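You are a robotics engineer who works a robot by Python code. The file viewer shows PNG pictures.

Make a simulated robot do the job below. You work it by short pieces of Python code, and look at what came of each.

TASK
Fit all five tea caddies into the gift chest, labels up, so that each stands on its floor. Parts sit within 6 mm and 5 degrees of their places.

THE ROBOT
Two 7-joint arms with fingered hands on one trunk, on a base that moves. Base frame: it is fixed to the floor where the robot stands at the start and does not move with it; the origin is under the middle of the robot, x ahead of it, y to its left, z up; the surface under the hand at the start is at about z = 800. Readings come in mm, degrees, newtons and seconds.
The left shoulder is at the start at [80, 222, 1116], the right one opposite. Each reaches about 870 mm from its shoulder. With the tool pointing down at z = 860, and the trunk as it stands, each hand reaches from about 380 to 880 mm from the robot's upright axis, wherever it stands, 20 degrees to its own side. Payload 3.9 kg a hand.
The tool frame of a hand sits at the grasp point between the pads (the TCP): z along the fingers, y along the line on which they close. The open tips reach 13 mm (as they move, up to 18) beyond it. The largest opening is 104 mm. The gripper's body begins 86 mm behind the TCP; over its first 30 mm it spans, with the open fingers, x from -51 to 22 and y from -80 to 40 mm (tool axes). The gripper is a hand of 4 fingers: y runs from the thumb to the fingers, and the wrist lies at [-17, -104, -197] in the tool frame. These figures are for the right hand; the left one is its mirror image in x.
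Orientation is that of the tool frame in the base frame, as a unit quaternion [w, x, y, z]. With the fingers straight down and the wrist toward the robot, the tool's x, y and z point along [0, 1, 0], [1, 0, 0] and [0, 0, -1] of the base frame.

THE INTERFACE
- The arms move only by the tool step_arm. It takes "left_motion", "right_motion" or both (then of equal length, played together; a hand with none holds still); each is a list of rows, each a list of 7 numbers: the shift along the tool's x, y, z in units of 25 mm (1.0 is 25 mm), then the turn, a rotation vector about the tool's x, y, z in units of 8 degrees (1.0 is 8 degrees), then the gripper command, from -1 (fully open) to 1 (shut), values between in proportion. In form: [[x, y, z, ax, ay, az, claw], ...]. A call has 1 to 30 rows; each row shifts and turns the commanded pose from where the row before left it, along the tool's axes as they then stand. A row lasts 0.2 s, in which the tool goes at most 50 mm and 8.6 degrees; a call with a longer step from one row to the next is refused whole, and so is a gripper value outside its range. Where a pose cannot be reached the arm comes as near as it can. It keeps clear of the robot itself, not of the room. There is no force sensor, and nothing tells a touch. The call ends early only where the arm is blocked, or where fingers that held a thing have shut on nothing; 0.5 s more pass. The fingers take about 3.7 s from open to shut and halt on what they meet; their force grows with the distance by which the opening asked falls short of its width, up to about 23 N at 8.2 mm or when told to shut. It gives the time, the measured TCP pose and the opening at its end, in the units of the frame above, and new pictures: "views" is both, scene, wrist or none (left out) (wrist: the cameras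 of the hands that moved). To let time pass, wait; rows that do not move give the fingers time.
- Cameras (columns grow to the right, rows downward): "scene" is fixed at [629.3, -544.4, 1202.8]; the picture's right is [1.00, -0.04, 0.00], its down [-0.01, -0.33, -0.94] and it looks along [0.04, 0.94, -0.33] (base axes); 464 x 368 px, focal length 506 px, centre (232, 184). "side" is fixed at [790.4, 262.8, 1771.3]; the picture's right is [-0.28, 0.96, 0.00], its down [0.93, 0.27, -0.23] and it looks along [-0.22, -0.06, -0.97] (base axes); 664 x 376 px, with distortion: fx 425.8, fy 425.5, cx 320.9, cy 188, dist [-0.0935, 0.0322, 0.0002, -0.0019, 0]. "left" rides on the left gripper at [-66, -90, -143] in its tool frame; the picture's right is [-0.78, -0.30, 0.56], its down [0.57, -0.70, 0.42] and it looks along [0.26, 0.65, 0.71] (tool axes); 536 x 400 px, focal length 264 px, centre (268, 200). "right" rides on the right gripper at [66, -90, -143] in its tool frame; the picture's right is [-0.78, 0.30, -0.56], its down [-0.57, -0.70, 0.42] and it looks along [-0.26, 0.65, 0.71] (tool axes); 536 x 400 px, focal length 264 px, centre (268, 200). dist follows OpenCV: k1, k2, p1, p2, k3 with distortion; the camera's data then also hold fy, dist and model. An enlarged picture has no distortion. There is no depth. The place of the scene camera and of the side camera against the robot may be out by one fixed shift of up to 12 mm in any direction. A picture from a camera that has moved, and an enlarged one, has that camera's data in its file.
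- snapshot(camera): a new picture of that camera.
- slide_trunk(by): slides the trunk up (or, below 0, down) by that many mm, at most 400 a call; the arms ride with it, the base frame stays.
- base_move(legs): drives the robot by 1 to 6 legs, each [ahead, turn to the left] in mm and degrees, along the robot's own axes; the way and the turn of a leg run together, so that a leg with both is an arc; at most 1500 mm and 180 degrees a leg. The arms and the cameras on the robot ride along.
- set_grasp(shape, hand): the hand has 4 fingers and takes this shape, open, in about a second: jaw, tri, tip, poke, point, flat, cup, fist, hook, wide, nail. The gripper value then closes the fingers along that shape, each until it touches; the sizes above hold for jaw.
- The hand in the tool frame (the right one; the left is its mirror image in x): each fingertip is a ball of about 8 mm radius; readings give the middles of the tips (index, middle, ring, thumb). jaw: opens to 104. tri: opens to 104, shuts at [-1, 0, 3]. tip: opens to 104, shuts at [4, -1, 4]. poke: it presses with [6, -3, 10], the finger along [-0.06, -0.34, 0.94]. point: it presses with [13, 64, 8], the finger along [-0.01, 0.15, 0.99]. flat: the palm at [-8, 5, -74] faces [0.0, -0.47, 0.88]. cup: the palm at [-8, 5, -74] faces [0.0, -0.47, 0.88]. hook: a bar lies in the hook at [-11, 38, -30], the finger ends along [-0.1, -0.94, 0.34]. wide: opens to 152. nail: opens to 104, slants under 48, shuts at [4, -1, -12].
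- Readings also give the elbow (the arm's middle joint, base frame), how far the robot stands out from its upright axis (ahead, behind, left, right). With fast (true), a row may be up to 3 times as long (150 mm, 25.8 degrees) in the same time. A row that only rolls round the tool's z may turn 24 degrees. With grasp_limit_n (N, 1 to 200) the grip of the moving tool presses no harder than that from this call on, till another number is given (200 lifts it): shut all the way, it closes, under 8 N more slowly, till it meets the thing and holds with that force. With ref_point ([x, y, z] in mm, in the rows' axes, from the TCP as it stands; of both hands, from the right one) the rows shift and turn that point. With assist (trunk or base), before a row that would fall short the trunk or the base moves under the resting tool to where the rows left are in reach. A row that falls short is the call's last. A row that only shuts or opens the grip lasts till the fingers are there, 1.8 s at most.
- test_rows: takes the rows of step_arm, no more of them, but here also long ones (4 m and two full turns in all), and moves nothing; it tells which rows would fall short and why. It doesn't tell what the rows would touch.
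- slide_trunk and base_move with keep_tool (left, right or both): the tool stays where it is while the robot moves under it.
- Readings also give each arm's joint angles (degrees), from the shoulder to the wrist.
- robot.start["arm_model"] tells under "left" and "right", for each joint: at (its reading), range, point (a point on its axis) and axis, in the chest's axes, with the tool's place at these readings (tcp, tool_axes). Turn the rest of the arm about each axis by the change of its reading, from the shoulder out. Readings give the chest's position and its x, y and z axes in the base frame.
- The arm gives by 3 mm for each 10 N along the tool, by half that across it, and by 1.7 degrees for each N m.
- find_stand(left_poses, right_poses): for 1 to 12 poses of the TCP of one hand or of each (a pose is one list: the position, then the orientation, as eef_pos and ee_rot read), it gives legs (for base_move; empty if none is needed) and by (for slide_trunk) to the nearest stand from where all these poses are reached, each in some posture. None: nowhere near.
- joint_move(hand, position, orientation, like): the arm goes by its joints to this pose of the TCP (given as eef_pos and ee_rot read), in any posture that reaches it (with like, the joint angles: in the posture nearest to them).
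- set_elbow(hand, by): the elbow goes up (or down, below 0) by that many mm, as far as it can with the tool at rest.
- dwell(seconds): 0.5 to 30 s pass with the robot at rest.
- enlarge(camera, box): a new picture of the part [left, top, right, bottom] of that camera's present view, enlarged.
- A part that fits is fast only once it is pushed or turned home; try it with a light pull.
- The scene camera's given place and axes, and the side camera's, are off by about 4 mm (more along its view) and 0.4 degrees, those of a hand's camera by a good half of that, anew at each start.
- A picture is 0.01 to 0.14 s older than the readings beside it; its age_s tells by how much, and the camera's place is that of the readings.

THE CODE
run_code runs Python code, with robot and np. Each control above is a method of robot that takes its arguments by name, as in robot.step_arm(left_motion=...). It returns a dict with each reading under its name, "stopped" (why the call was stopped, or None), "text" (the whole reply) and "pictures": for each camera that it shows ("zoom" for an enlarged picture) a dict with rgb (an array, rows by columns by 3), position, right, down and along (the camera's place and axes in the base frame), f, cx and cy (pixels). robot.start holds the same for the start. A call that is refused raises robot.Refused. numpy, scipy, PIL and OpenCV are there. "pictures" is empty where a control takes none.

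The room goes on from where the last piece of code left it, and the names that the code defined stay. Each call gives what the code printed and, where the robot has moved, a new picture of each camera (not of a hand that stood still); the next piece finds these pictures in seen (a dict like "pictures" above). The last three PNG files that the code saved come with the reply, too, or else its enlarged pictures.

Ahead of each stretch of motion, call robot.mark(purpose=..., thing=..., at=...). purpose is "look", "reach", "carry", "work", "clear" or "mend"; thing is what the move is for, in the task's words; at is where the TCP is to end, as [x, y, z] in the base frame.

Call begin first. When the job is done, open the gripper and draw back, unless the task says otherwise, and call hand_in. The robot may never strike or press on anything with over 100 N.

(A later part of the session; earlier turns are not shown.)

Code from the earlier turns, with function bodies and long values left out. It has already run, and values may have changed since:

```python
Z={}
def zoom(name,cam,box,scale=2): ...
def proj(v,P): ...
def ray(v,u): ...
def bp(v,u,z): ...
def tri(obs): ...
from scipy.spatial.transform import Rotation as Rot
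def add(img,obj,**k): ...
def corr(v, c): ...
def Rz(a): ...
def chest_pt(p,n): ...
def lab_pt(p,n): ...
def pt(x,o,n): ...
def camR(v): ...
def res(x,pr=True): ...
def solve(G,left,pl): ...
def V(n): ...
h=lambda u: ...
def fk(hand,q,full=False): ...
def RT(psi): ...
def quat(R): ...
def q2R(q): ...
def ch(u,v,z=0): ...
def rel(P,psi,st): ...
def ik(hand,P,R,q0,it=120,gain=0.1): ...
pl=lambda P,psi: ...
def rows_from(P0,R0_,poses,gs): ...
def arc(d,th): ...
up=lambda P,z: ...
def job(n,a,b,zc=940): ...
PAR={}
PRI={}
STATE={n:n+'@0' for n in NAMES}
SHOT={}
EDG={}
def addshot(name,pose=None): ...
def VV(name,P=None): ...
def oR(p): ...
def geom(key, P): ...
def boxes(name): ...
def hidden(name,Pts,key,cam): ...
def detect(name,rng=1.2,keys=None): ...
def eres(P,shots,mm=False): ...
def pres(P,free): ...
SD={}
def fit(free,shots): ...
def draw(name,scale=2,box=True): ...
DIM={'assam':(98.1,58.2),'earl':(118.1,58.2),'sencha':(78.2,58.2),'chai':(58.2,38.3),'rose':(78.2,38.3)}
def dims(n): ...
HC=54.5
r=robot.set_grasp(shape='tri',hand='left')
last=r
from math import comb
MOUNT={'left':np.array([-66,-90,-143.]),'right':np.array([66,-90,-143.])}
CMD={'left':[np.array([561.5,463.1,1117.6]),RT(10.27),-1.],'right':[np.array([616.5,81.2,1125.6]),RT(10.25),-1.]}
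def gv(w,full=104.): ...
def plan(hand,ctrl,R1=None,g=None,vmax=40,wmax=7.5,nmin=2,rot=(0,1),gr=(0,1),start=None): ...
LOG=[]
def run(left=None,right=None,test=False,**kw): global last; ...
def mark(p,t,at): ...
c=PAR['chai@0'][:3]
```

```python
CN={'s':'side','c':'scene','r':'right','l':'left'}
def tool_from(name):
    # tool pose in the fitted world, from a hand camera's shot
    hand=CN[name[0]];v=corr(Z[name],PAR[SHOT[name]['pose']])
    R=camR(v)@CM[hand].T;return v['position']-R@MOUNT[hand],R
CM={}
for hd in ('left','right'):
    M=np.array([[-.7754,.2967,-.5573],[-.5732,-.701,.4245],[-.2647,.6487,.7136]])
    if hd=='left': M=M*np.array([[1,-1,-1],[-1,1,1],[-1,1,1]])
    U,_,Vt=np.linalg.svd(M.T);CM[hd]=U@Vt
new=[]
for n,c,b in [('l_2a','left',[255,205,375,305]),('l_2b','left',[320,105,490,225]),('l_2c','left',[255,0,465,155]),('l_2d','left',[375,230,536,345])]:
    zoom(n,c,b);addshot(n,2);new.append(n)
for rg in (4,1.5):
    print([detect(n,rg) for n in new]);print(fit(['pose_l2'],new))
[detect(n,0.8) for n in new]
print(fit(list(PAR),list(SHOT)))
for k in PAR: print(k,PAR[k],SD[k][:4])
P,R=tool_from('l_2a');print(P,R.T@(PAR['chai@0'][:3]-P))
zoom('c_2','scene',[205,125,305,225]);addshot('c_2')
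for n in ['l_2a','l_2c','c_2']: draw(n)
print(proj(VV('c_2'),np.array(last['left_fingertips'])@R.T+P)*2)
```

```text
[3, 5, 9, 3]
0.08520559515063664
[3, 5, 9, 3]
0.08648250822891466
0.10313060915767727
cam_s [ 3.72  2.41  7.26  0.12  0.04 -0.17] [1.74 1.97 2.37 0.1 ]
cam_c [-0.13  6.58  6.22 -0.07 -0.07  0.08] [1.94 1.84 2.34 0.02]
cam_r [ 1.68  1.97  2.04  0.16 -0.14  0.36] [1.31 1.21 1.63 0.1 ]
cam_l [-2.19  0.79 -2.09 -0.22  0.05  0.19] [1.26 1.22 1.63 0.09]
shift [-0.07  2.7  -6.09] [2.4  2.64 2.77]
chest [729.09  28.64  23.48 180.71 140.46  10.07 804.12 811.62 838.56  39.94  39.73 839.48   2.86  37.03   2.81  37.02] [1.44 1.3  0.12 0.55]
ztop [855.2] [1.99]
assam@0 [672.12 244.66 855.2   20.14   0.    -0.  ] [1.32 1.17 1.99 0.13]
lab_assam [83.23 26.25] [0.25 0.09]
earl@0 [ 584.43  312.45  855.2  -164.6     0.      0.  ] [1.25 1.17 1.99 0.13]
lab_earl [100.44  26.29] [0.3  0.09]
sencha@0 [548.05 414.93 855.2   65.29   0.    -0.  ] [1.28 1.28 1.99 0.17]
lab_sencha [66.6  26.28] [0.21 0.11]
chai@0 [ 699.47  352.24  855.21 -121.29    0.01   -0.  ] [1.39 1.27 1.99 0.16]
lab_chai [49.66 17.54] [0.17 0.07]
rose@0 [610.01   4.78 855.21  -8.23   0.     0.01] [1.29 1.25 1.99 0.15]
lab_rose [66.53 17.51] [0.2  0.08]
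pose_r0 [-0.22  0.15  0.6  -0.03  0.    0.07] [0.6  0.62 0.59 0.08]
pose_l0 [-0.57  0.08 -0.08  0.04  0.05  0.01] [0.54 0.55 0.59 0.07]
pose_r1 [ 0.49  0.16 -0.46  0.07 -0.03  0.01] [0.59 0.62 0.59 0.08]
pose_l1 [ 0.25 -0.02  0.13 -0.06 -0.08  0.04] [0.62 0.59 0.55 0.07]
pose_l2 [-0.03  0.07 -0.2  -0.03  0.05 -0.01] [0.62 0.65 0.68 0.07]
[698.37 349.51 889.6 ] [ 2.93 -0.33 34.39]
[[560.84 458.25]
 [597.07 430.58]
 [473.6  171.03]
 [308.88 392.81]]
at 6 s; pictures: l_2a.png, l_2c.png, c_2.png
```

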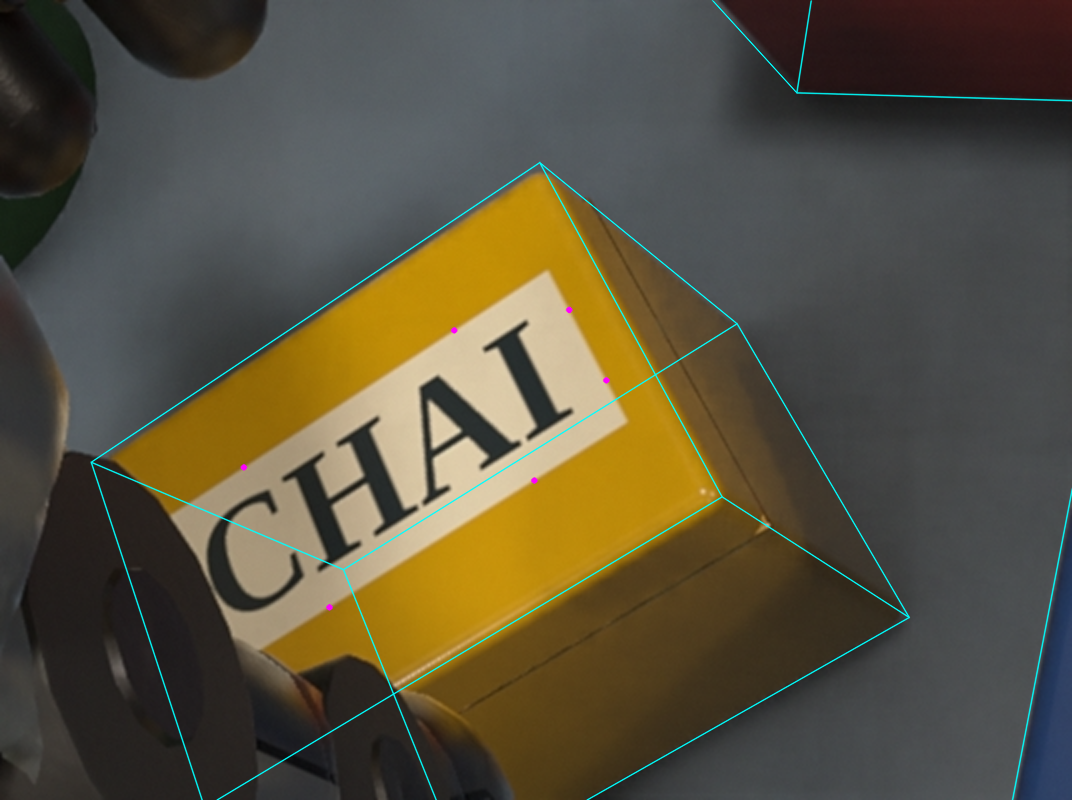

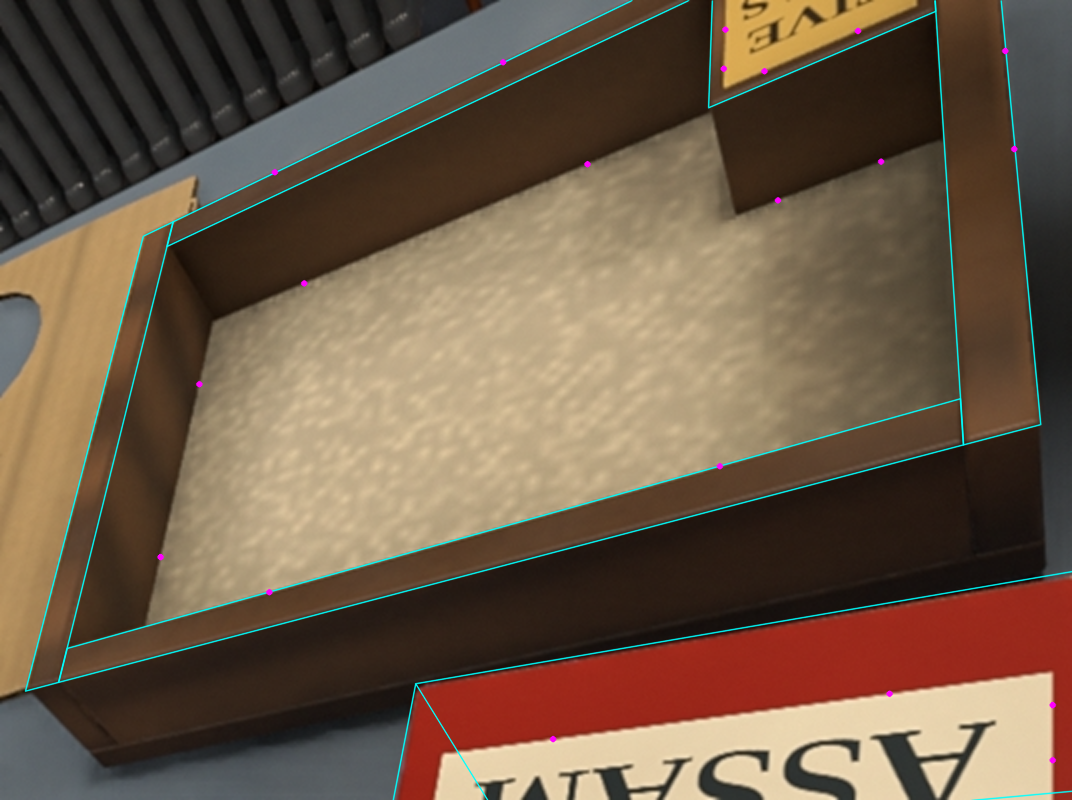

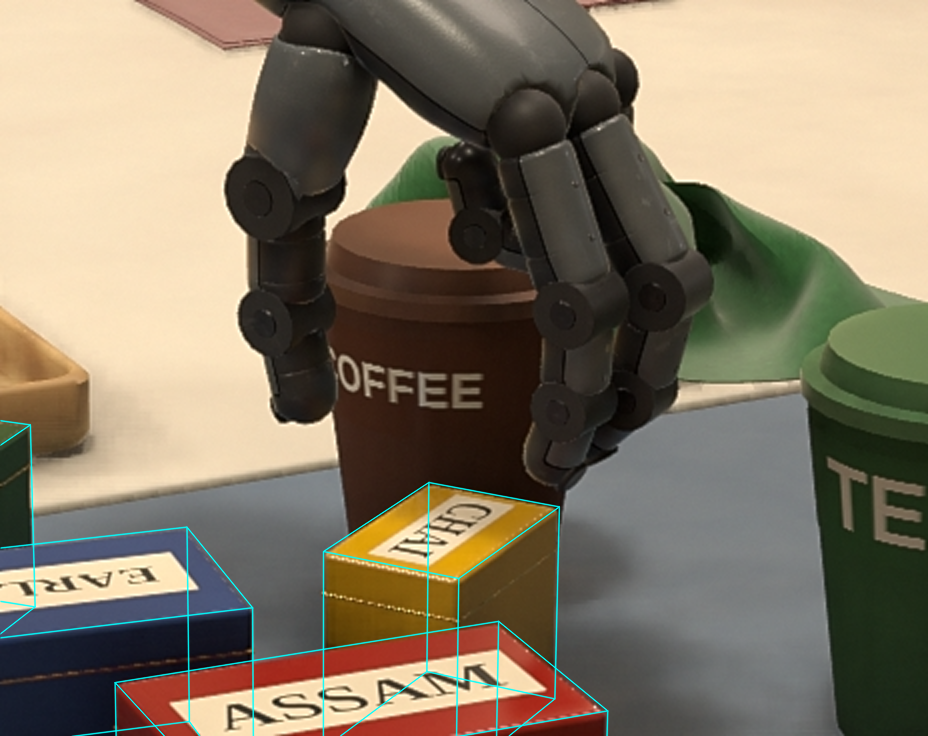

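```python
def grip(p,g,n=1): return p+[(p[-1][0],p[-1][1],g)]*n
tgt=np.array([699.8,353.2,844.3])
run(left=grip(plan('left',[tgt],vmax=16),1.0),grasp_limit_n=15)
NP=[2]
def boxfor(cam,Pts,pad=6):
    v=robot.snapshot(camera=CN[cam])['pictures'][CN[cam]];w=corr(v,PAR['cam_'+cam]);Hh,Ww=v['rgb'].shape[:2];out=[]
    for Q in Pts:
        Q=np.array(Q);Q=Q[(Q-w['position'])@w['along']>25]
        if len(Q)<2: out.append(None);continue
        U=proj(w,Q);b=np.r_[np.maximum(U.min(0)-pad,0),np.minimum(U.max(0)+pad,[Ww,Hh])]
        out.append(b if (b[2:]-b[:2]).min()>15 else None)
    return out
def corners(key):
    p=PAR[key];d=dims(key.split('@')[0])/2
    return np.array([[a*d[0],b*d[1],z] for z in (0,-HC) for a,b in((-1,-1),(1,-1),(1,1),(-1,1))])@oR(p).T+p[:3]
def pose6(P,R):
    z=R[:,2];ax=np.cross([0,0,1],z);s=np.linalg.norm(ax);w=ax/s*np.arcsin(s) if s>1e-9 else np.zeros(3)
    Q=Rot.from_rotvec(w).as_matrix().T@R
    return np.array([*P,np.degrees(np.arctan2(Q[1,0],Q[0,0])),*np.degrees(w[:2])])
def newstate(n,p,sd=(3,3,3,3,3,3)):
    k='%s@%d'%(n,NP[0]);PAR[k]=np.array(p,float);PRI[k]=(PAR[k].copy(),np.array(sd,float));STATE[n]=k;return k
def shoot(spec):
    new=[]
    for cam,items in spec.items():
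        Pts=[(geom('chest',PAR) if it=='chest' else corners(STATE[it])) if isinstance(it,str) else it for it in items]
        for i,b in enumerate(boxfor(cam,Pts)):
            if b is None: continue
            n='%s_%d%s'%(cam,NP[0],'abcdefgh'[i]);Z[n]=robot.enlarge(camera=CN[cam],box=[float(round(x)) for x in b])['pictures']['zoom']
            addshot(n,NP[0] if cam in 'rl' else None);new.append(n)
    return new
def solve(new,keys,rngs=(3.5,1.5,0.8)):
    free=sorted({SHOT[n]['pose'] for n in new if SHOT[n]['pose']})+keys
    for rg in rngs:
        for n in new: detect(n,rg)
        e=fit(free,new)
    print('rms %.2f'%e,{n:(len(EDG[n]),sum(o[0] in keys for o in EDG[n])) for n in new})
    for k in free: print(' ',k,PAR[k],SD[k])
def inhand(k,shot):
    P,R=tool_from(shot);p=PAR[k];return R.T@(p[:3]-P),R.T@oR(p)
NP[0]=3;k=newstate('chai',PAR['chai@0'])
new=shoot({'l':['chai','assam','earl'],'c':['chai'],'r':['chai','assam','chest']});solve(new,[k])
print(inhand(k,'l_3a'))
for n in ['l_3a','c_3a','r_3a']: draw(n)
```

```text
left 5 rows t 8.7 cmd [699.8 353.2 844.3] err [-0.4 -1.6  1.1] [-0.01  0.26 -0.03] w 32.5 
   [[-8.6, 21.9, 4.7], [10.7, 23.1, 3.7], [29.6, -6.3, -58.5], [-0.1, -27.4, 2.9]] [25.7, 52.8, -20.6, 107.1, 65.1, -69.5, -6.8] elbow [279.4, 482.0, 965.7] chest z 1113.4
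rms 0.05 {'l_3a': (3, 3), 'l_3b': (5, 0), 'l_3c': (6, 3), 'c_3a': (7, 4), 'r_3a': (5, 4), 'r_3b': (6, 0), 'r_3c': (15, 0)}
  pose_l3 [-0.69 -2.    0.19  0.01  0.01  0.01] [0.2  0.18 0.14 0.06 0.07 0.04]
  pose_r3 [-1.02 -0.28  1.27  0.03 -0.05 -0.01] [0.37 0.37 0.17 0.04 0.05 0.03]
  chai@3 [ 697.83  353.78  855.16 -121.     -0.02    0.14] [0.05 0.07 0.05 0.13 0.15 0.22]
(array([  2.13,  -3.01, -10.33]), array([[-1.  ,  0.01, -0.  ],
       [ 0.01,  1.  , -0.  ],
       [ 0.  , -0.  , -1.  ]]))
at 9 s; pictures: scene, left, side, l_3a.png, c_3a.png, r_3a.png
```

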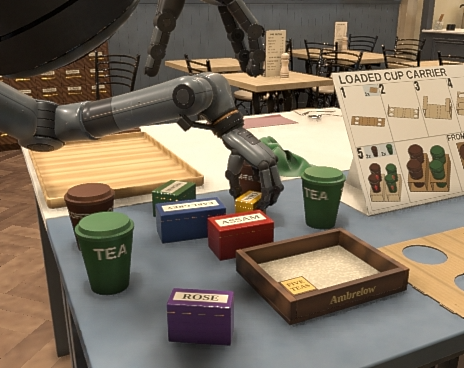

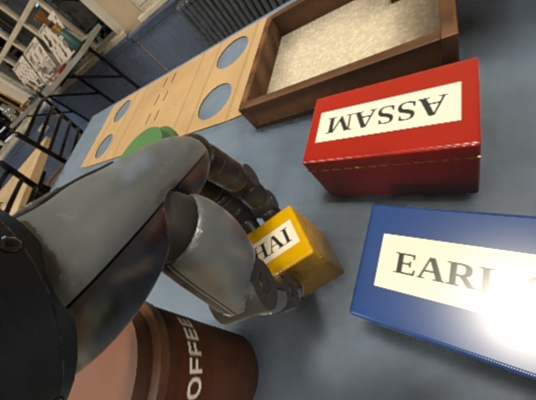

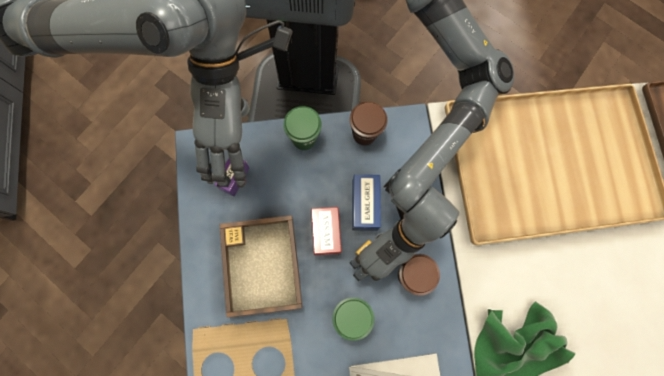

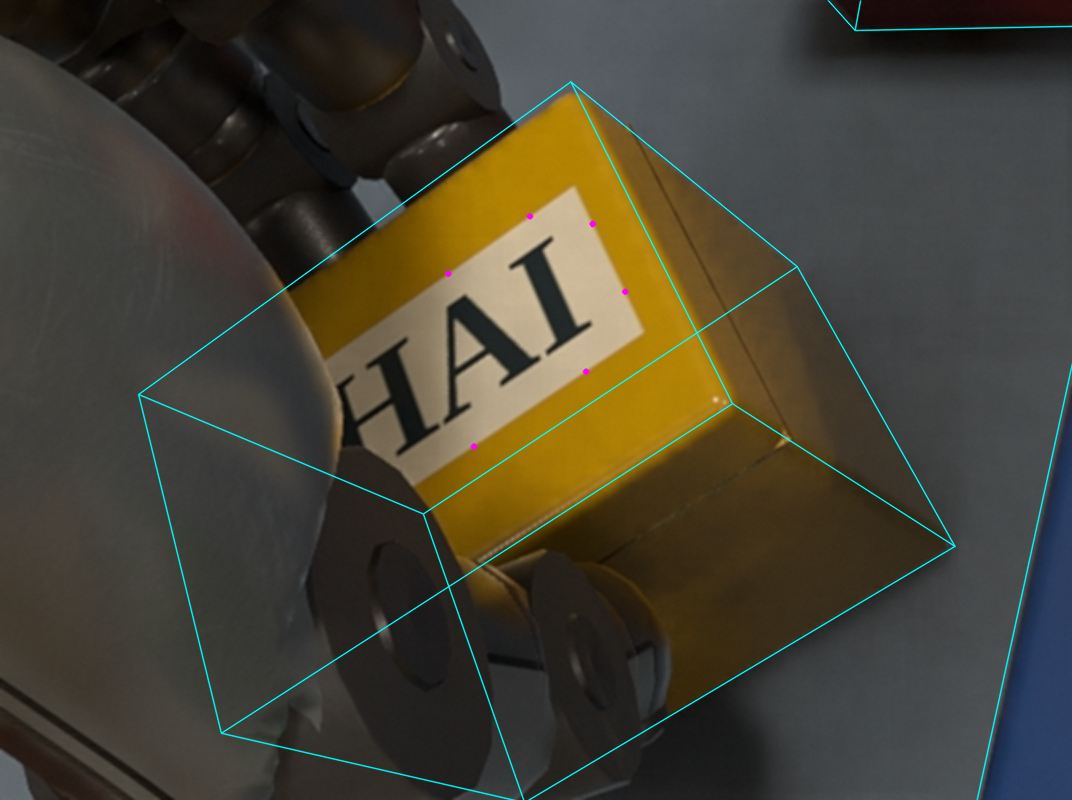

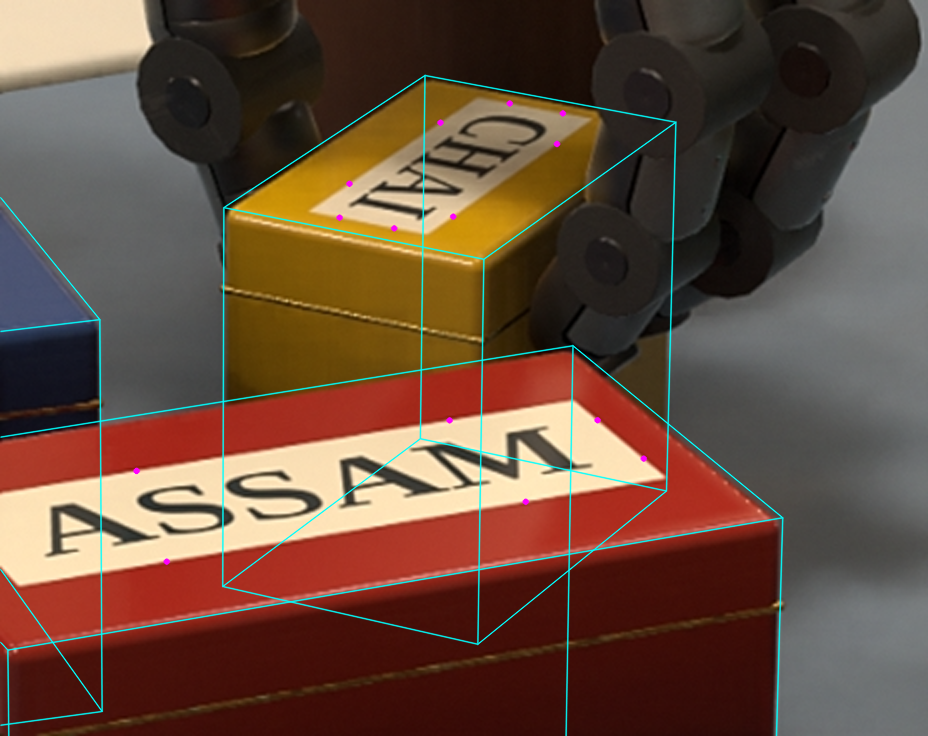

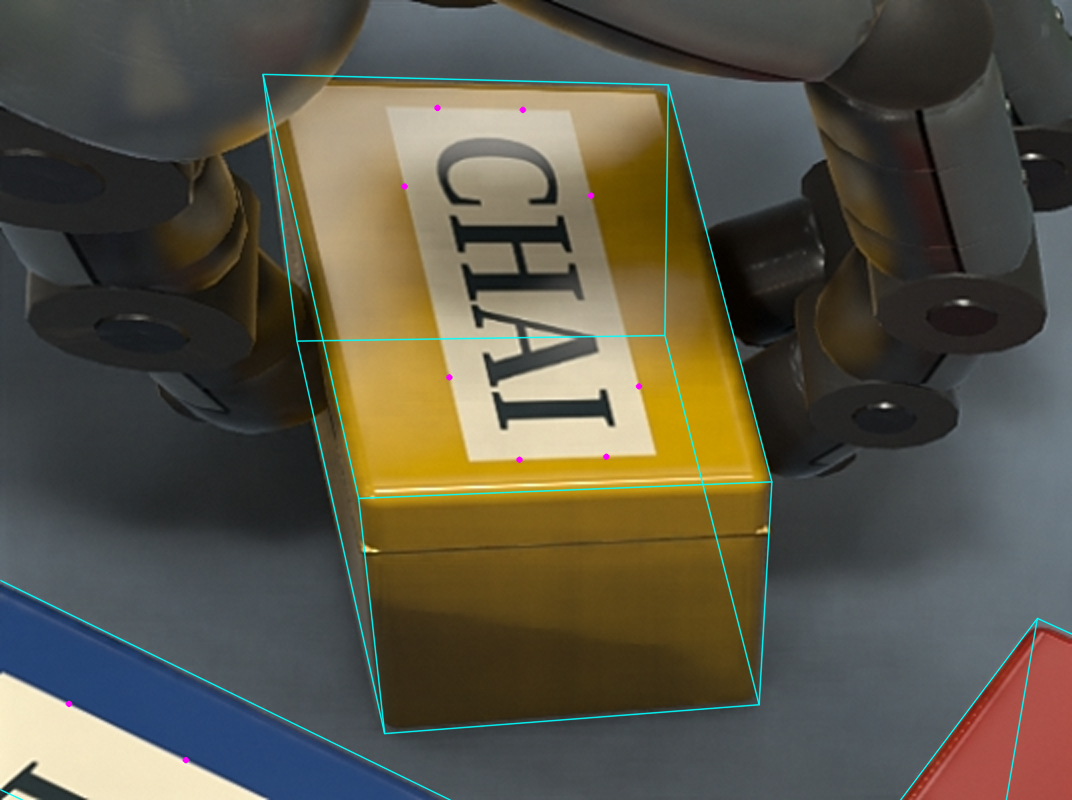

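```python
def ch(u,v,z=0): c=PAR['chest'];return Rz(c[2])@np.array([u,v,z])+[c[0],c[1],0]
def toch(P): c=PAR['chest'];return (np.array(P)-[c[0],c[1],0])@Rz(c[2])
TG={'assam':(30.65,90.1),'rose':(80.25,20.2),'chai':(90.4,60.25),'earl':(120.5,110.1),'sencha':(150.2,40.3)}
YW={'assam':90,'sencha':90,'chai':0,'rose':0,'earl':0}
def goal(hand,n,lift,psi,du=0,dv=0):
    # commanded pose that brings the held caddy over its place, 'lift' mm above the floor
    p=PAR[STATE[n]];Pc,Rc,_=CMD[hand];cur=np.degrees(np.arctan2(Rc[1,1],Rc[0,1]))
    a=PAR['chest'][2]+YW[n];a+=180*round((p[3]+psi-cur-a)/180)
    D=Rz(a)@oR(p).T;T=ch(TG[n][0]+du,TG[n][1]+dv,PAR['chest'][7]+HC+lift)
    return T+D@(Pc-p[:3]),D@Rc
def report(n):
    k=STATE[n];p=PAR[k];C=toch(corners(k));c=PAR['chest']
    print(n,'top off',(toch(p[:3])[:2]-TG[n]),'bottom off',C[4:].mean(0)[:2]-TG[n],'lift %.2f'%(p[2]-HC-c[7]),'yaw %.2f'%((p[3]-c[2]+45)%90-45),'tilt uv',(np.r_[p[4:],0]@Rz(c[2]))[:2],'\n   bottom u',np.sort(C[4:,0]),'v',np.sort(C[4:,1]))
def predict(hand,n,old,sd=(3,3,3,3,3,3)):
    p=PAR[STATE[n]];D=CMD[hand][1]@old[1].T;NP[0]+=1
    return newstate(n,pose6(CMD[hand][0]+D@(p[:3]-old[0]),D@oR(p)),sd)
old=list(CMD['left']);P,R=goal('left','chai',25,-66.5);P0=old[0]
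pth=plan('left',[up(P0,935),up(P0,960),up(P,950),up(P,930),P],R,vmax=32,rot=(.15,.85))
for x in pth: print(x[0])
mark('carry','Chai tea caddy',P-[0,0,25])
run(left=pth,test=True)
k=predict('left','chai',old)
new=shoot({'l':['chai','chest','rose'],'c':['chai','chest'],'r':['chai','assam','chest'],'s':['chest']});solve(new,[k]);report('chai')
print(inhand(k,new[0]))
for n in ['l_4b','c_4b','r_4c']: draw(n)
```

```text
[699.81 353.17 854.82]
[700.18 352.21 875.82]
[703.53 343.4  905.63]
[711.93 321.35 926.  ]
[722.53 293.53 936.2 ]
[733.64 264.39 940.86]
[744.86 234.94 942.17]
[756.08 205.49 940.85]
[767.21 176.27 936.75]
[778.04 147.85 928.49]
[787.1  124.05 910.68]
[789.22 118.49 890.78]
[789.3  118.29 880.27]
left 13 rows t 11.8 cmd [789.3  118.29 880.27] err [ 0.6  -1.99  2.73] [-0.07  0.22  0.13] w 32.3 
   [[-8.6, 21.9, 4.7], [10.7, 23.1, 3.7], [30.0, -4.0, -64.6], [-0.1, -27.4, 2.9]] [59.0, 25.4, -38.1, 77.5, 74.8, -75.9, -29.7] elbow [444.0, 352.4, 1006.2] chest z 1113.4
rms 0.09 {'l_4a': (7, 3), 'l_4b': (16, 3), 'l_4c': (3, 0), 'c_4a': (9, 3), 'c_4b': (17, 3), 'r_4a': (6, 3), 'r_4b': (6, 0), 'r_4c': (17, 3), 's_4a': (13, 0)}
  pose_l4 [ 0.14 -0.88  0.44 -0.05  0.11  0.07] [0.18 0.2  0.13 0.05 0.05 0.02]
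  pose_r4 [-0.7  -0.23  1.26  0.04 -0.1  -0.02] [0.42 0.37 0.15 0.04 0.05 0.03]
  chai@4 [ 789.58  119.04  892.63 -156.4    -0.12    0.79] [0.07 0.07 0.06 0.15 0.2  0.25]
chai top off [ 1.09 -1.43] bottom off [ 0.35 -1.24] lift 26.50 yaw 0.12 tilt uv [0.2  0.78] 
   bottom u [ 61.62  61.69 119.81 119.89] v [39.8  39.92 78.1  78.22]
(array([  2.12,  -3.03, -10.55]), array([[-1.  ,  0.01,  0.01],
       [ 0.01,  1.  ,  0.  ],
       [-0.01,  0.  , -1.  ]]))
at 12 s; pictures: scene, left, side, l_4b.png, c_4b.png, r_4c.png
```

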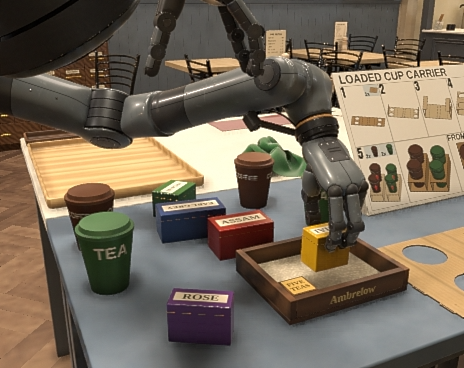

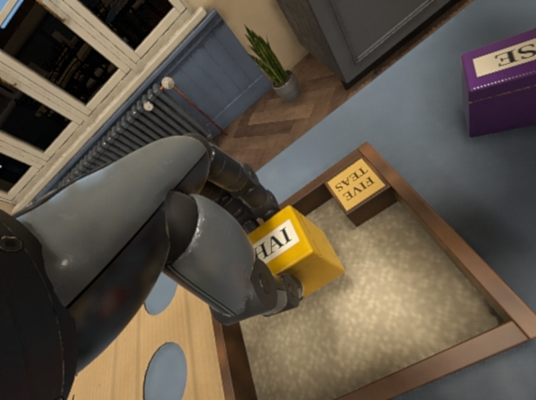

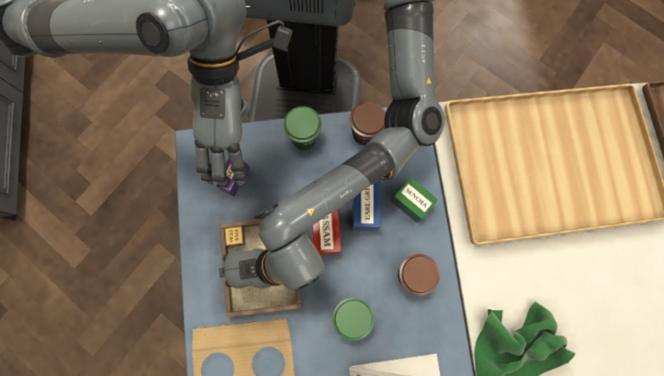

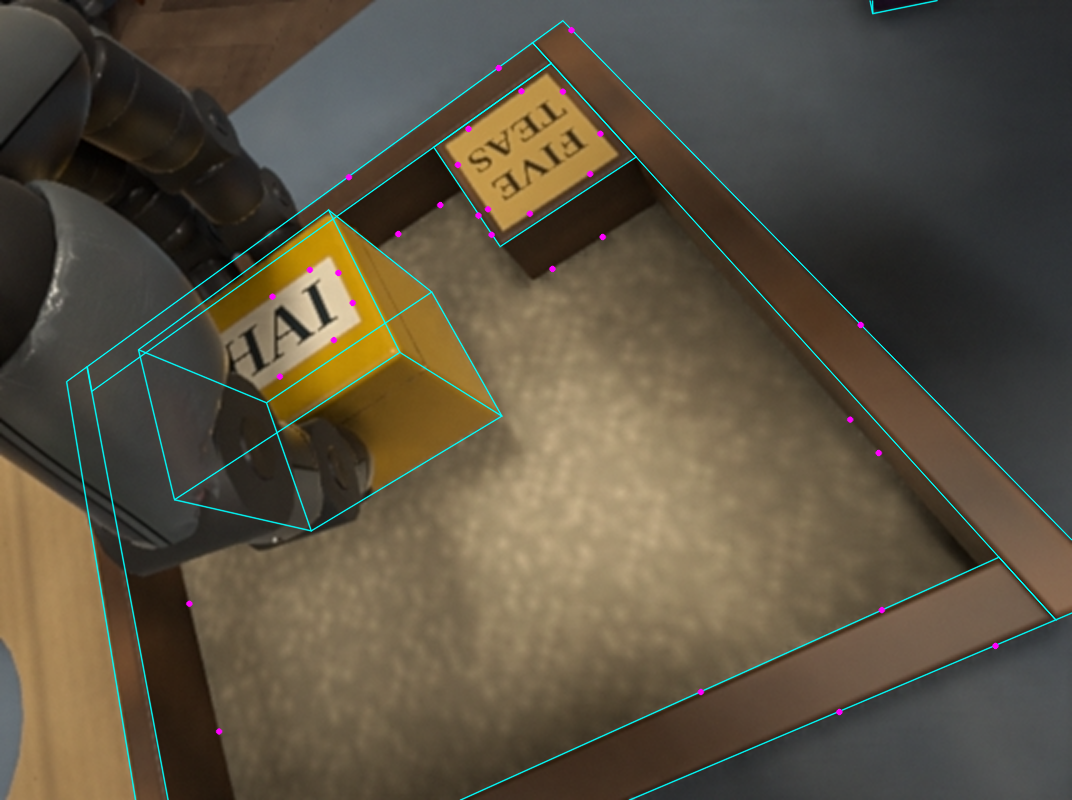

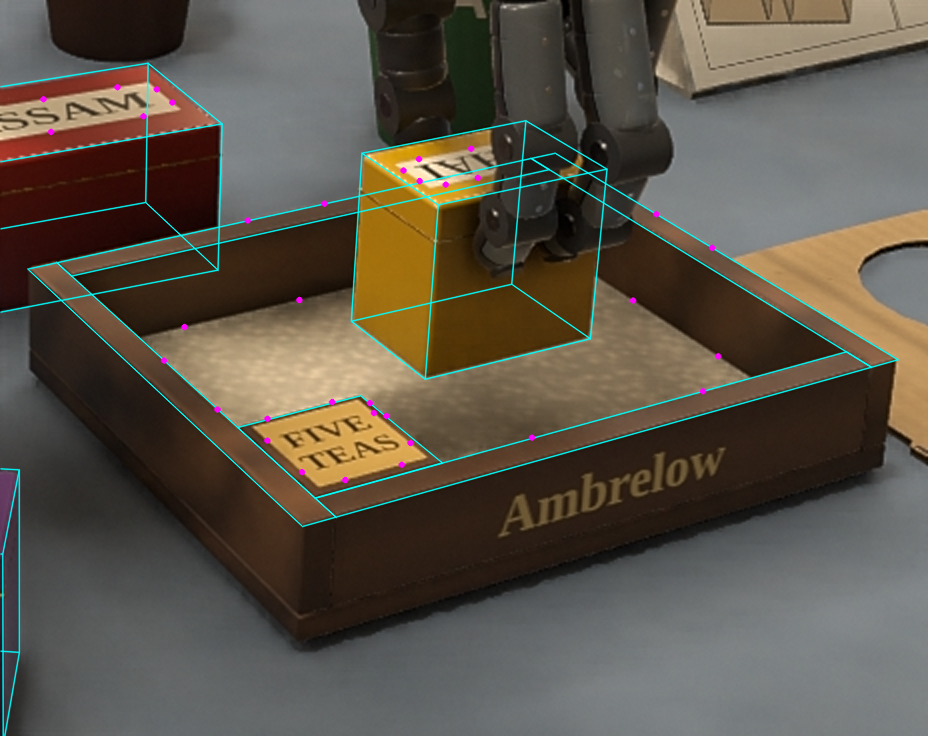

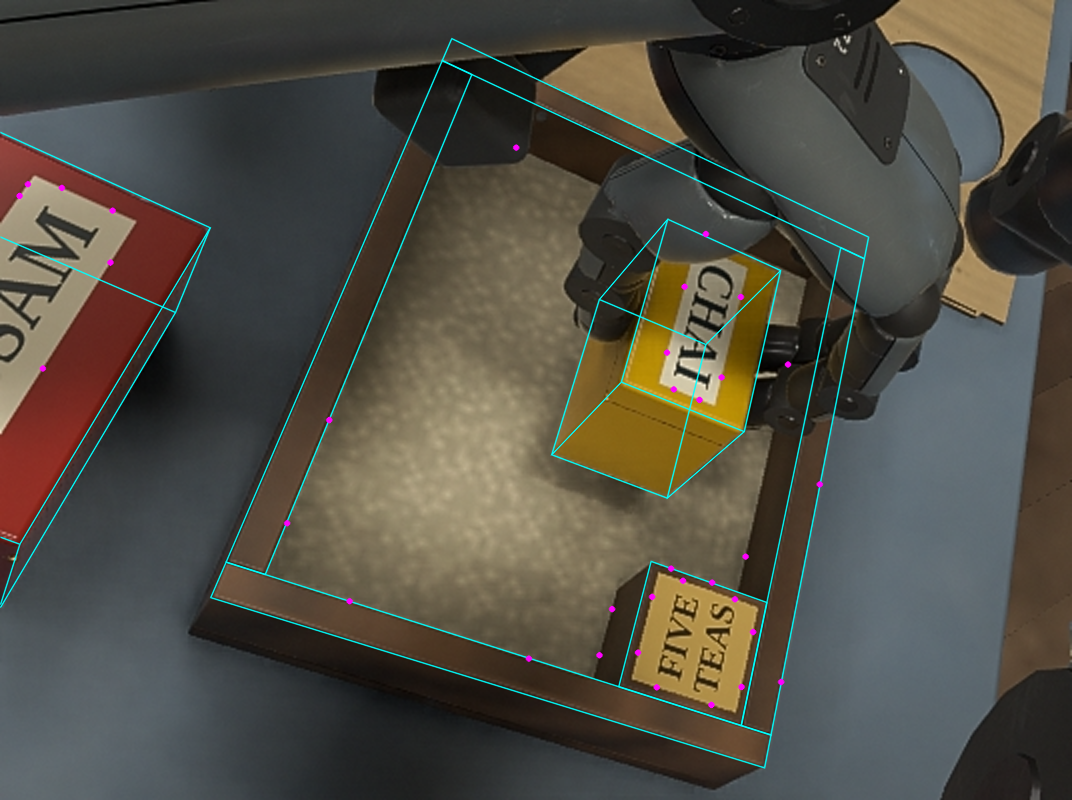

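```python
old=list(CMD['left']);P,R=goal('left','chai',-0.3,-66.5)
run(left=plan('left',[up(P,old[0][2]-8),P],R,vmax=9,rot=(0,.6)))
k=predict('left','chai',old)
new=shoot({'l':['chai','chest','rose'],'c':['chai','chest'],'r':['chai','assam','chest']});solve(new,[k]);report('chai')
print(inhand(k,new[0]))
draw('c_5a')
```

```text
left 4 rows t 12.8 cmd [787.9  119.2  853.46] err [-0.1  -3.1   2.54] [-0.48  0.13 -0.22] w 32.5 
   [[-9.0, 23.4, 3.9], [10.7, 22.4, 2.8], [30.0, -4.0, -64.6], [-1.0, -26.7, 3.0]] [56.3, 25.2, -39.0, 77.8, 73.6, -73.4, -31.7] elbow [439.8, 351.3, 994.8] chest z 1113.4
rms 0.08 {'l_5a': (4, 3), 'l_5b': (14, 3), 'l_5c': (3, 0), 'c_5a': (12, 3), 'c_5b': (17, 3), 'r_5a': (5, 3), 'r_5b': (6, 0), 'r_5c': (16, 3)}
  pose_l5 [ 0.6  -0.68 -0.04 -0.1   0.2  -0.05] [0.2  0.21 0.13 0.06 0.06 0.02]
  pose_r5 [-0.63 -0.21  1.3   0.05 -0.09 -0.01] [0.48 0.43 0.16 0.05 0.06 0.03]
  chai@5 [ 786.79  120.19  866.36 -154.97   -0.37   -0.17] [0.07 0.06 0.07 0.16 0.21 0.26]
chai top off [-1.01  0.73] bottom off [-1.    0.35] lift 0.24 yaw 1.55 tilt uv [-0.41 -0.01] 
   bottom u [ 59.79  60.83 117.97 119.01] v [40.66 42.24 78.95 80.53]
(array([  1.47,  -3.27, -10.86]), array([[-1.  ,  0.04,  0.01],
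       [ 0.04,  1.  ,  0.  ],
       [-0.01,  0.  , -1.  ]]))
at 13 s; pictures: scene, left, side, c_5a.png
```

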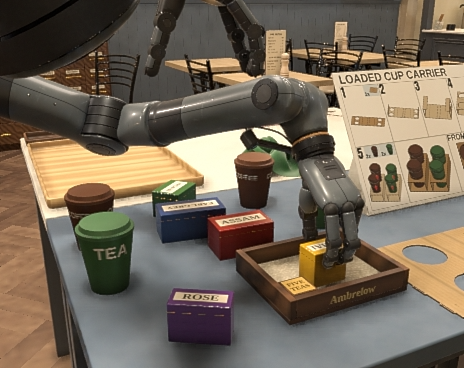

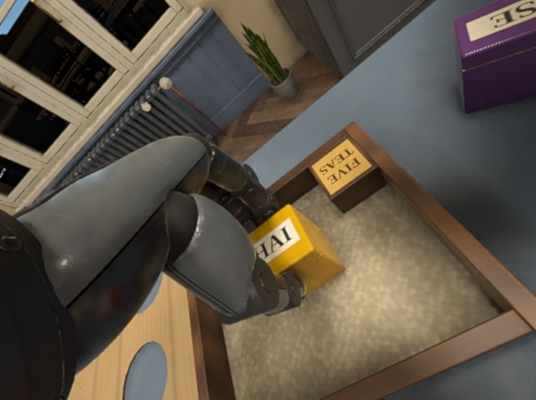

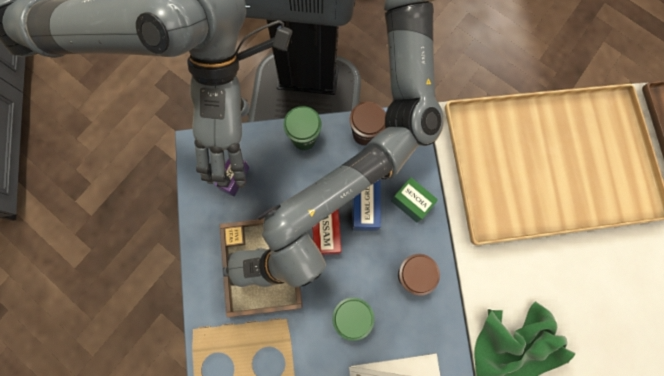

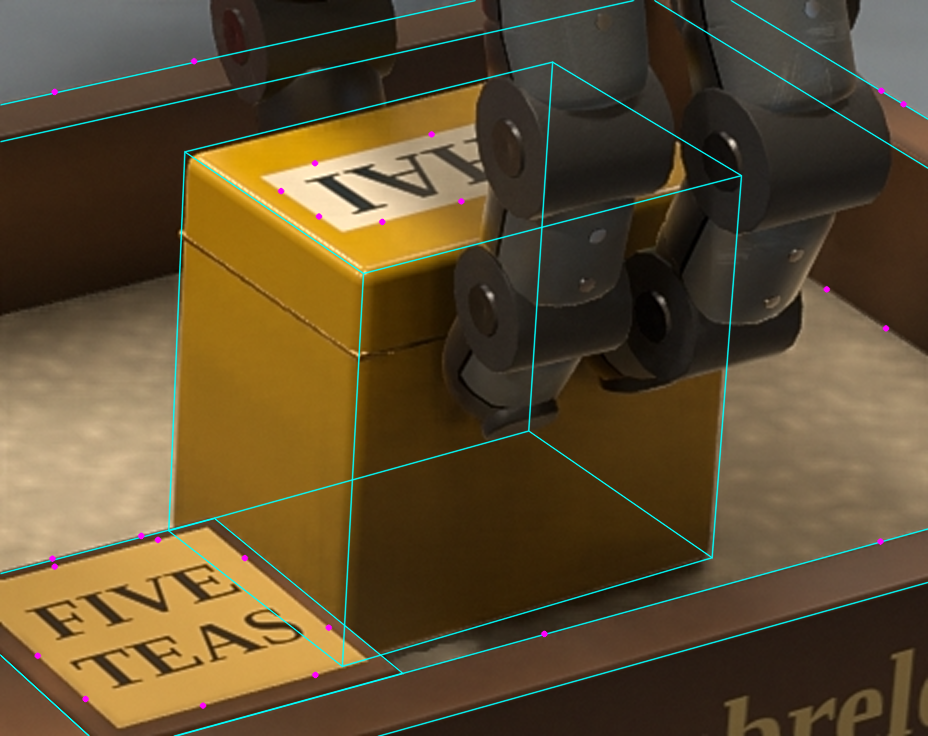

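```python
old=list(CMD['left']);P,R=goal('left','chai',0.4,-66.5)
run(left=[(P,R,1.0)])
k=predict('left','chai',old)
new=shoot({'l':['chai','chest','rose'],'c':['chai','chest'],'r':['chai','assam','chest']});solve(new,[k]);report('chai')
print(inhand(k,new[0]))
draw('c_6a')
```

```text
left 1 rows t 13.3 cmd [789.05 118.98 853.62] err [-0.85 -3.38  2.18] [ 0.1  -0.07  0.06] w 32.5 
   [[-9.0, 23.4, 3.9], [10.7, 22.4, 2.8], [30.0, -4.0, -64.6], [-1.0, -26.7, 3.0]] [57.1, 24.7, -39.4, 76.6, 74.0, -74.1, -33.1] elbow [438.3, 351.3, 999.1] chest z 1113.4
rms 0.08 {'l_6a': (4, 3), 'l_6b': (14, 3), 'l_6c': (3, 0), 'c_6a': (12, 3), 'c_6b': (17, 3), 'r_6a': (5, 3), 'r_6b': (6, 0), 'r_6c': (16, 3)}
  pose_l6 [-0.35 -0.03  0.51 -0.    0.12 -0.03] [0.2  0.21 0.13 0.06 0.06 0.02]
  pose_r6 [-0.32 -0.55  0.05  0.09 -0.09  0.09] [0.48 0.43 0.16 0.05 0.06 0.03]
  chai@6 [ 787.38  119.55  866.09 -156.59    0.05    0.07] [0.07 0.06 0.07 0.16 0.21 0.26]
chai top off [-0.72 -0.1 ] bottom off [-0.76 -0.03] lift -0.03 yaw -0.06 tilt uv [0.07 0.04] 
   bottom u [ 60.52  60.56 118.72 118.76] v [41.04 41.11 79.34 79.41]
(array([  1.73,  -3.23, -10.74]), array([[-1.  ,  0.03,  0.02],
       [ 0.03,  1.  , -0.  ],
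       [-0.02, -0.  , -1.  ]]))
at 13 s; pictures: scene, side, c_6a.png
```

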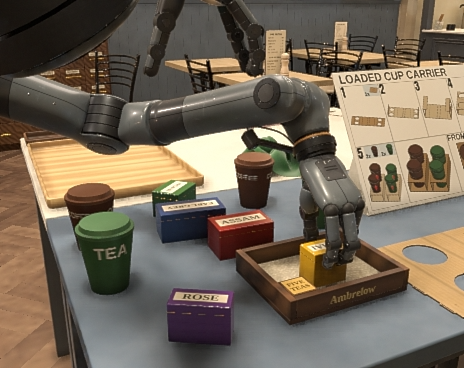

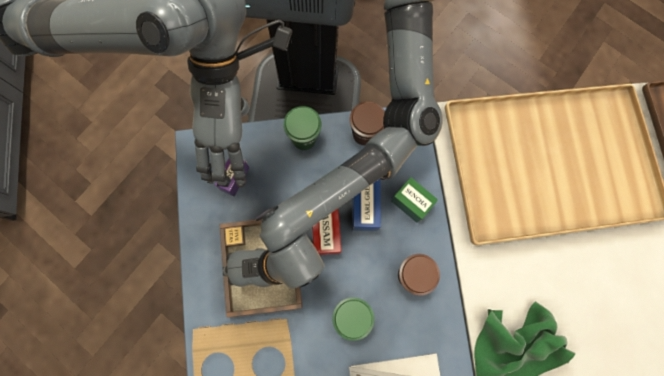

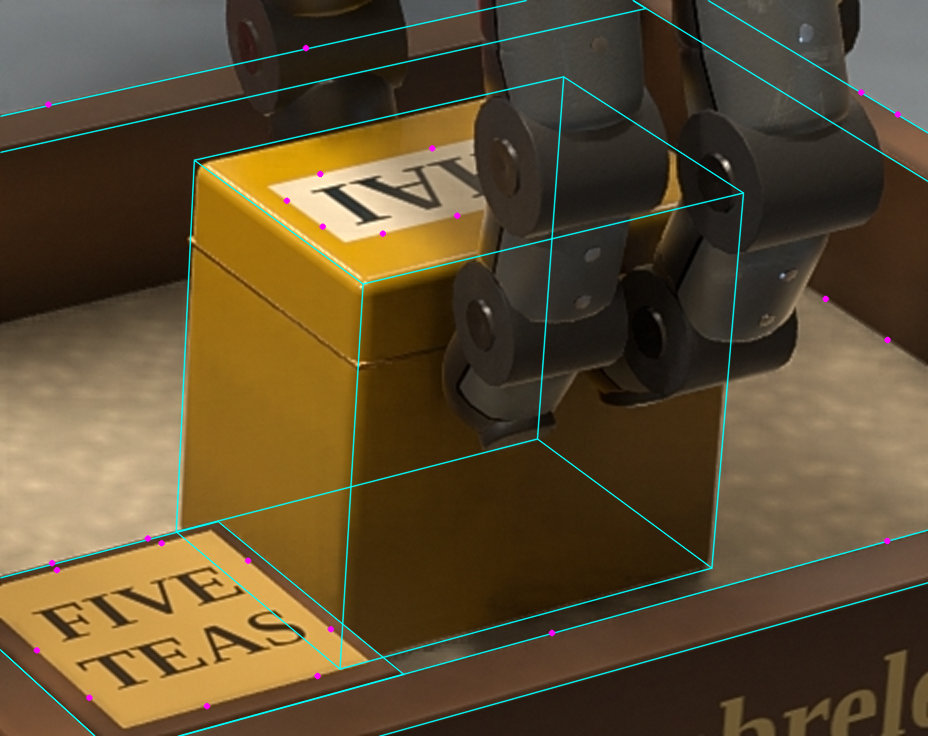

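```python
old=list(CMD['left']);P=old[0]+Rz(23.5)@[0.8,0,0]
mark('clear','Chai tea caddy',P)
run(left=[(P,old[1],1.0),(P,old[1],1.0),(P,old[1],gv(54))])
k=predict('left','chai',old)
new=shoot({'l':['chai','chest','rose'],'c':['chai','chest'],'r':['chai','assam','chest']});solve(new,[k]);report('chai')
draw('c_7a')
```

```text
left 3 rows t 15.0 cmd [789.78 119.3  853.62] err [-0.08 -2.5  -0.52] [ 0.1  -0.07  0.06] w 54.2 
   [[-10.0, 34.9, 4.6], [11.6, 33.7, 2.6], [29.2, -6.6, -55.4], [0.7, -36.1, 3.7]] [57.2, 24.6, -39.5, 76.3, 73.9, -73.9, -33.3] elbow [440.3, 350.9, 999.9] chest z 1113.4
rms 0.09 {'l_7a': (4, 3), 'l_7b': (14, 3), 'l_7c': (3, 0), 'c_7a': (11, 3), 'c_7b': (17, 3), 'r_7a': (5, 3), 'r_7b': (6, 0), 'r_7c': (16, 3)}
  pose_l7 [-0.1  -1.08  0.36 -0.02  0.05  0.09] [0.2  0.21 0.13 0.06 0.06 0.02]
  pose_r7 [-0.01 -0.45  0.72  0.17 -0.02 -0.1 ] [0.48 0.43 0.16 0.05 0.06 0.03]
  chai@7 [ 787.75  119.53  866.19 -156.84    0.05    0.11] [0.07 0.06 0.06 0.15 0.21 0.23]
chai top off [-0.39 -0.26] bottom off [-0.47 -0.18] lift 0.07 yaw -0.31 tilt uv [0.09 0.08] 
   bottom u [ 60.73  60.94 118.93 119.14] v [40.76 41.08 79.06 79.38]
at 15 s; pictures: scene, left, side, c_7a.png
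```

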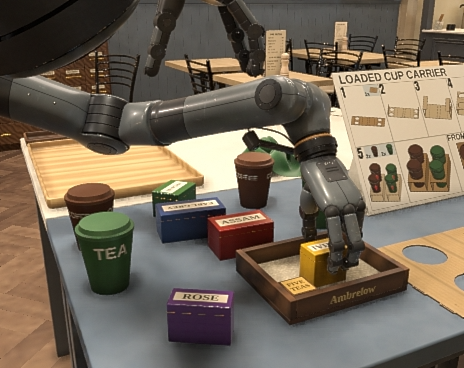

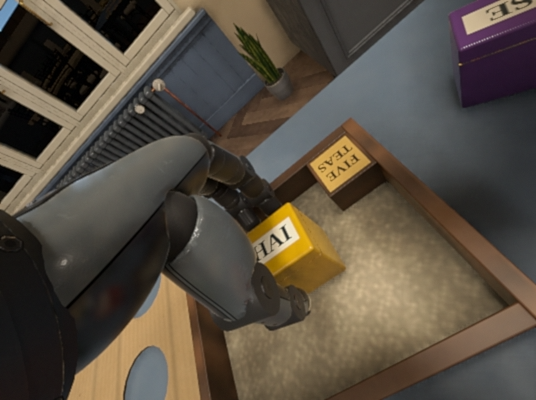

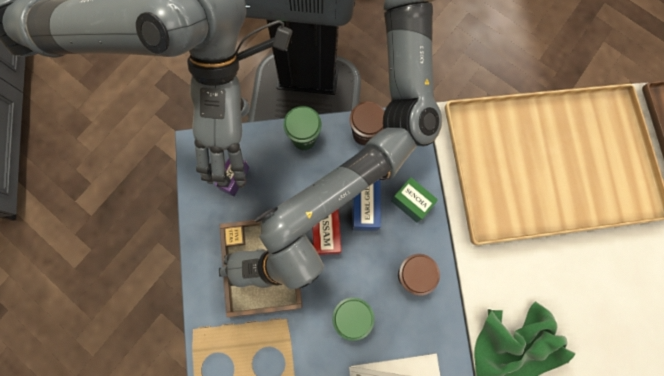

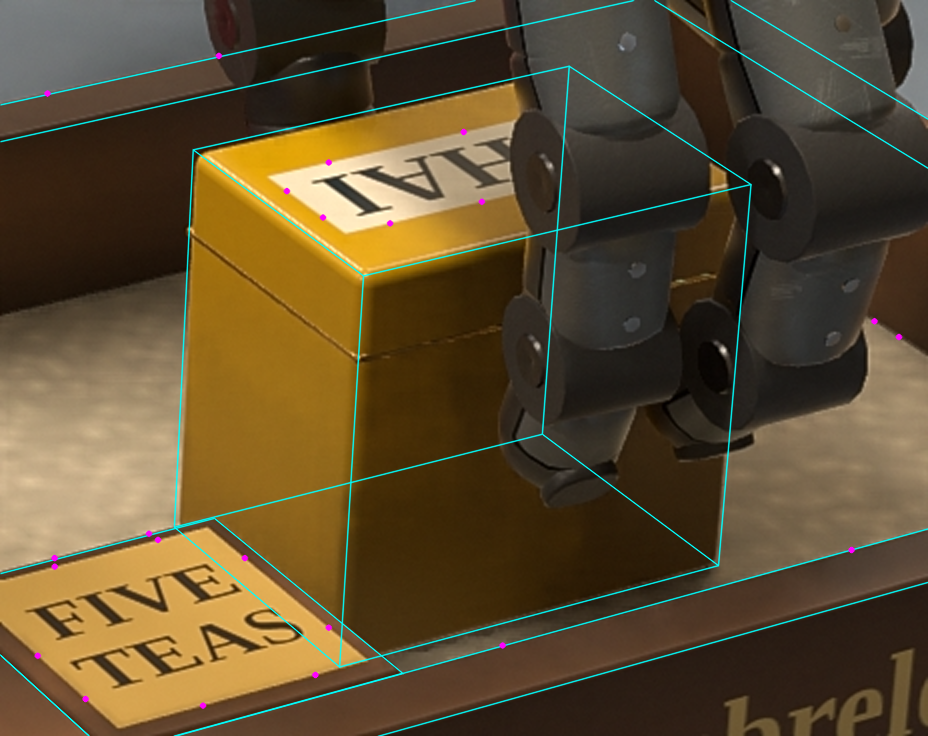

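```python
def rebase(hand):
    L=[l for l in LOG if l[0]==hand];e=np.mean([l[3]-l[1] for l in L],0);w=np.mean([Rot.from_matrix(l[4]@l[2].T).as_rotvec() for l in L],0)
    print('rebase',e,np.degrees(w));CMD[hand][0]=CMD[hand][0]+e;CMD[hand][1]=Rot.from_rotvec(w).as_matrix()@CMD[hand][1]
    LOG[:]=[l for l in LOG if l[0]!=hand]
rebase('left')
s=PAR['sencha@0'][:3];ro=PAR['rose@0'][:3];P0=CMD['left'][0]
pL=plan('left',[up(P0,960),up(P0,1000),up(s,980),up(s,950),up(s,892)],RT(-114.7),gv(96),vmax=38,rot=(.14,.92),gr=(.1,.9))
pR=plan('right',[up(ro,1030),up(ro,980),up(ro,888)],RT(-8.23),gv(98),vmax=32,rot=(0,.8))
pR=[tuple(CMD['right'])]*max(0,len(pL)-len(pR))+pR
print(np.array([x[0] for x in pL]))
run(left=pL,right=pR,test='only')
mark('reach','Rose tea caddy',up(ro,845))
robot.set_grasp(shape='tri',hand='right')
run(left=pL,right=pR)
NP[0]+=1
new=shoot({'l':['sencha','earl','assam'],'r':['rose','chest','assam','chai'],'c':['chai','chest','rose'],'s':['chest','chai']});solve(new,[STATE['chai']]);report('chai')
for n,sh in (('sencha','l_8a'),('rose','r_8a')): print(n,tool_from(sh)[0],inhand(STATE[n],sh))
draw('r_8a');draw('l_8a');draw('s_8a')
```

```text
rebase [-0.29 -2.55  1.61] [-0.06  0.12 -0.01]
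[[789.46 116.8  867.85]
 [788.4  118.11 893.03]
 [779.6  128.97 927.74]
 [760.71 152.31 950.28]
 [738.13 180.19 962.23]
 [714.64 209.2  968.5 ]
 [690.87 238.55 971.36]
 [667.04 267.98 971.74]
 [643.23 297.39 970.01]
 [619.53 326.66 966.13]
 [596.06 355.65 959.57]
 [573.24 383.82 948.72]
 [553.61 408.07 927.98]
 [548.26 414.67 904.62]
 [548.05 414.93 892.  ]]
every row is in reach
left fingertips at the last pose, as now bent (base frame): [[524.0, 388.0, 887.0], [544.0, 380.0, 888.0], [578.0, 409.0, 946.0], [563.0, 448.0, 888.0]]
right fingertips at the last pose, as now bent (base frame): [[670.0, 7.0, 885.0], [668.0, -16.0, 884.0], [664.0, -40.0, 888.0], [551.0, 12.0, 887.0]]
left 15 rows t 19.4 cmd [548.05 414.93 892.  ] err [0.45 2.17 0.4 ] [ 0.09 -0.14  0.21] w 95.6 
   [[-12.1, 54.9, 3.9], [10.8, 55.3, 4.2], [30.1, -7.1, -54.2], [-0.2, -57.2, 1.5]] [33.2, 76.0, -24.2, 101.4, 119.7, -102.2, -90.7] elbow [254.4, 527.5, 1072.6] chest z 1114.2
right 15 rows t 19.4 cmd [610.01   4.78 888.  ] err [ 0.19 -0.48 -0.7 ] [ 0.07 -0.09 -0.12] w 96.4 
   [[12.0, 57.2, 3.2], [-11.3, 57.1, 3.7], [-30.0, -6.4, -53.7], [-0.1, -56.6, 2.1]] [71.2, 62.0, -65.7, 128.2, -127.8, 94.9, -82.5] elbow [529.8, -339.5, 1122.4] chest z 1114.2
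rms 0.09 {'l_8a': (5, 0), 'l_8b': (5, 0), 'l_8c': (0, 0), 'r_8a': (4, 0), 'r_8b': (16, 4), 'r_8c': (8, 3), 'r_8d': (8, 4), 'c_8a': (14, 4), 'c_8b': (18, 4), 'c_8c': (4, 0), 's_8a': (19, 4), 's_8b': (7, 4)}
  pose_l8 [-0.45 -1.29  0.41  0.09 -0.02  0.06] [0.33 0.39 0.21 0.1  0.08 0.09]
  pose_r8 [ 0.4  -0.92  0.45  0.06  0.07  0.04] [0.16 0.18 0.13 0.04 0.04 0.02]
  chai@7 [ 787.74  119.69  866.14 -156.81    0.15    0.05] [0.04 0.03 0.03 0.1  0.21 0.11]
chai top off [-0.34 -0.11] bottom off [-0.32  0.04] lift 0.02 yaw -0.28 tilt uv [ 0.16 -0.01] 
   bottom u [ 60.88  61.07 119.08 119.27] v [40.99 41.28 79.29 79.58]
sencha [546.47 415.47 891.43] (array([ 1.69, -0.11, 36.23]), array([[ 0., -1., -0.],
       [-1., -0., -0.],
       [ 0.,  0., -1.]]))
rose [610.34   4.9  887.83] (array([-0.24, -0.34, 32.63]), array([[ 0.,  1.,  0.],
       [ 1., -0.,  0.],
       [ 0.,  0., -1.]]))
at 19 s; pictures: scene, right, left, side, r_8a.png, l_8a.png, s_8a.png
```

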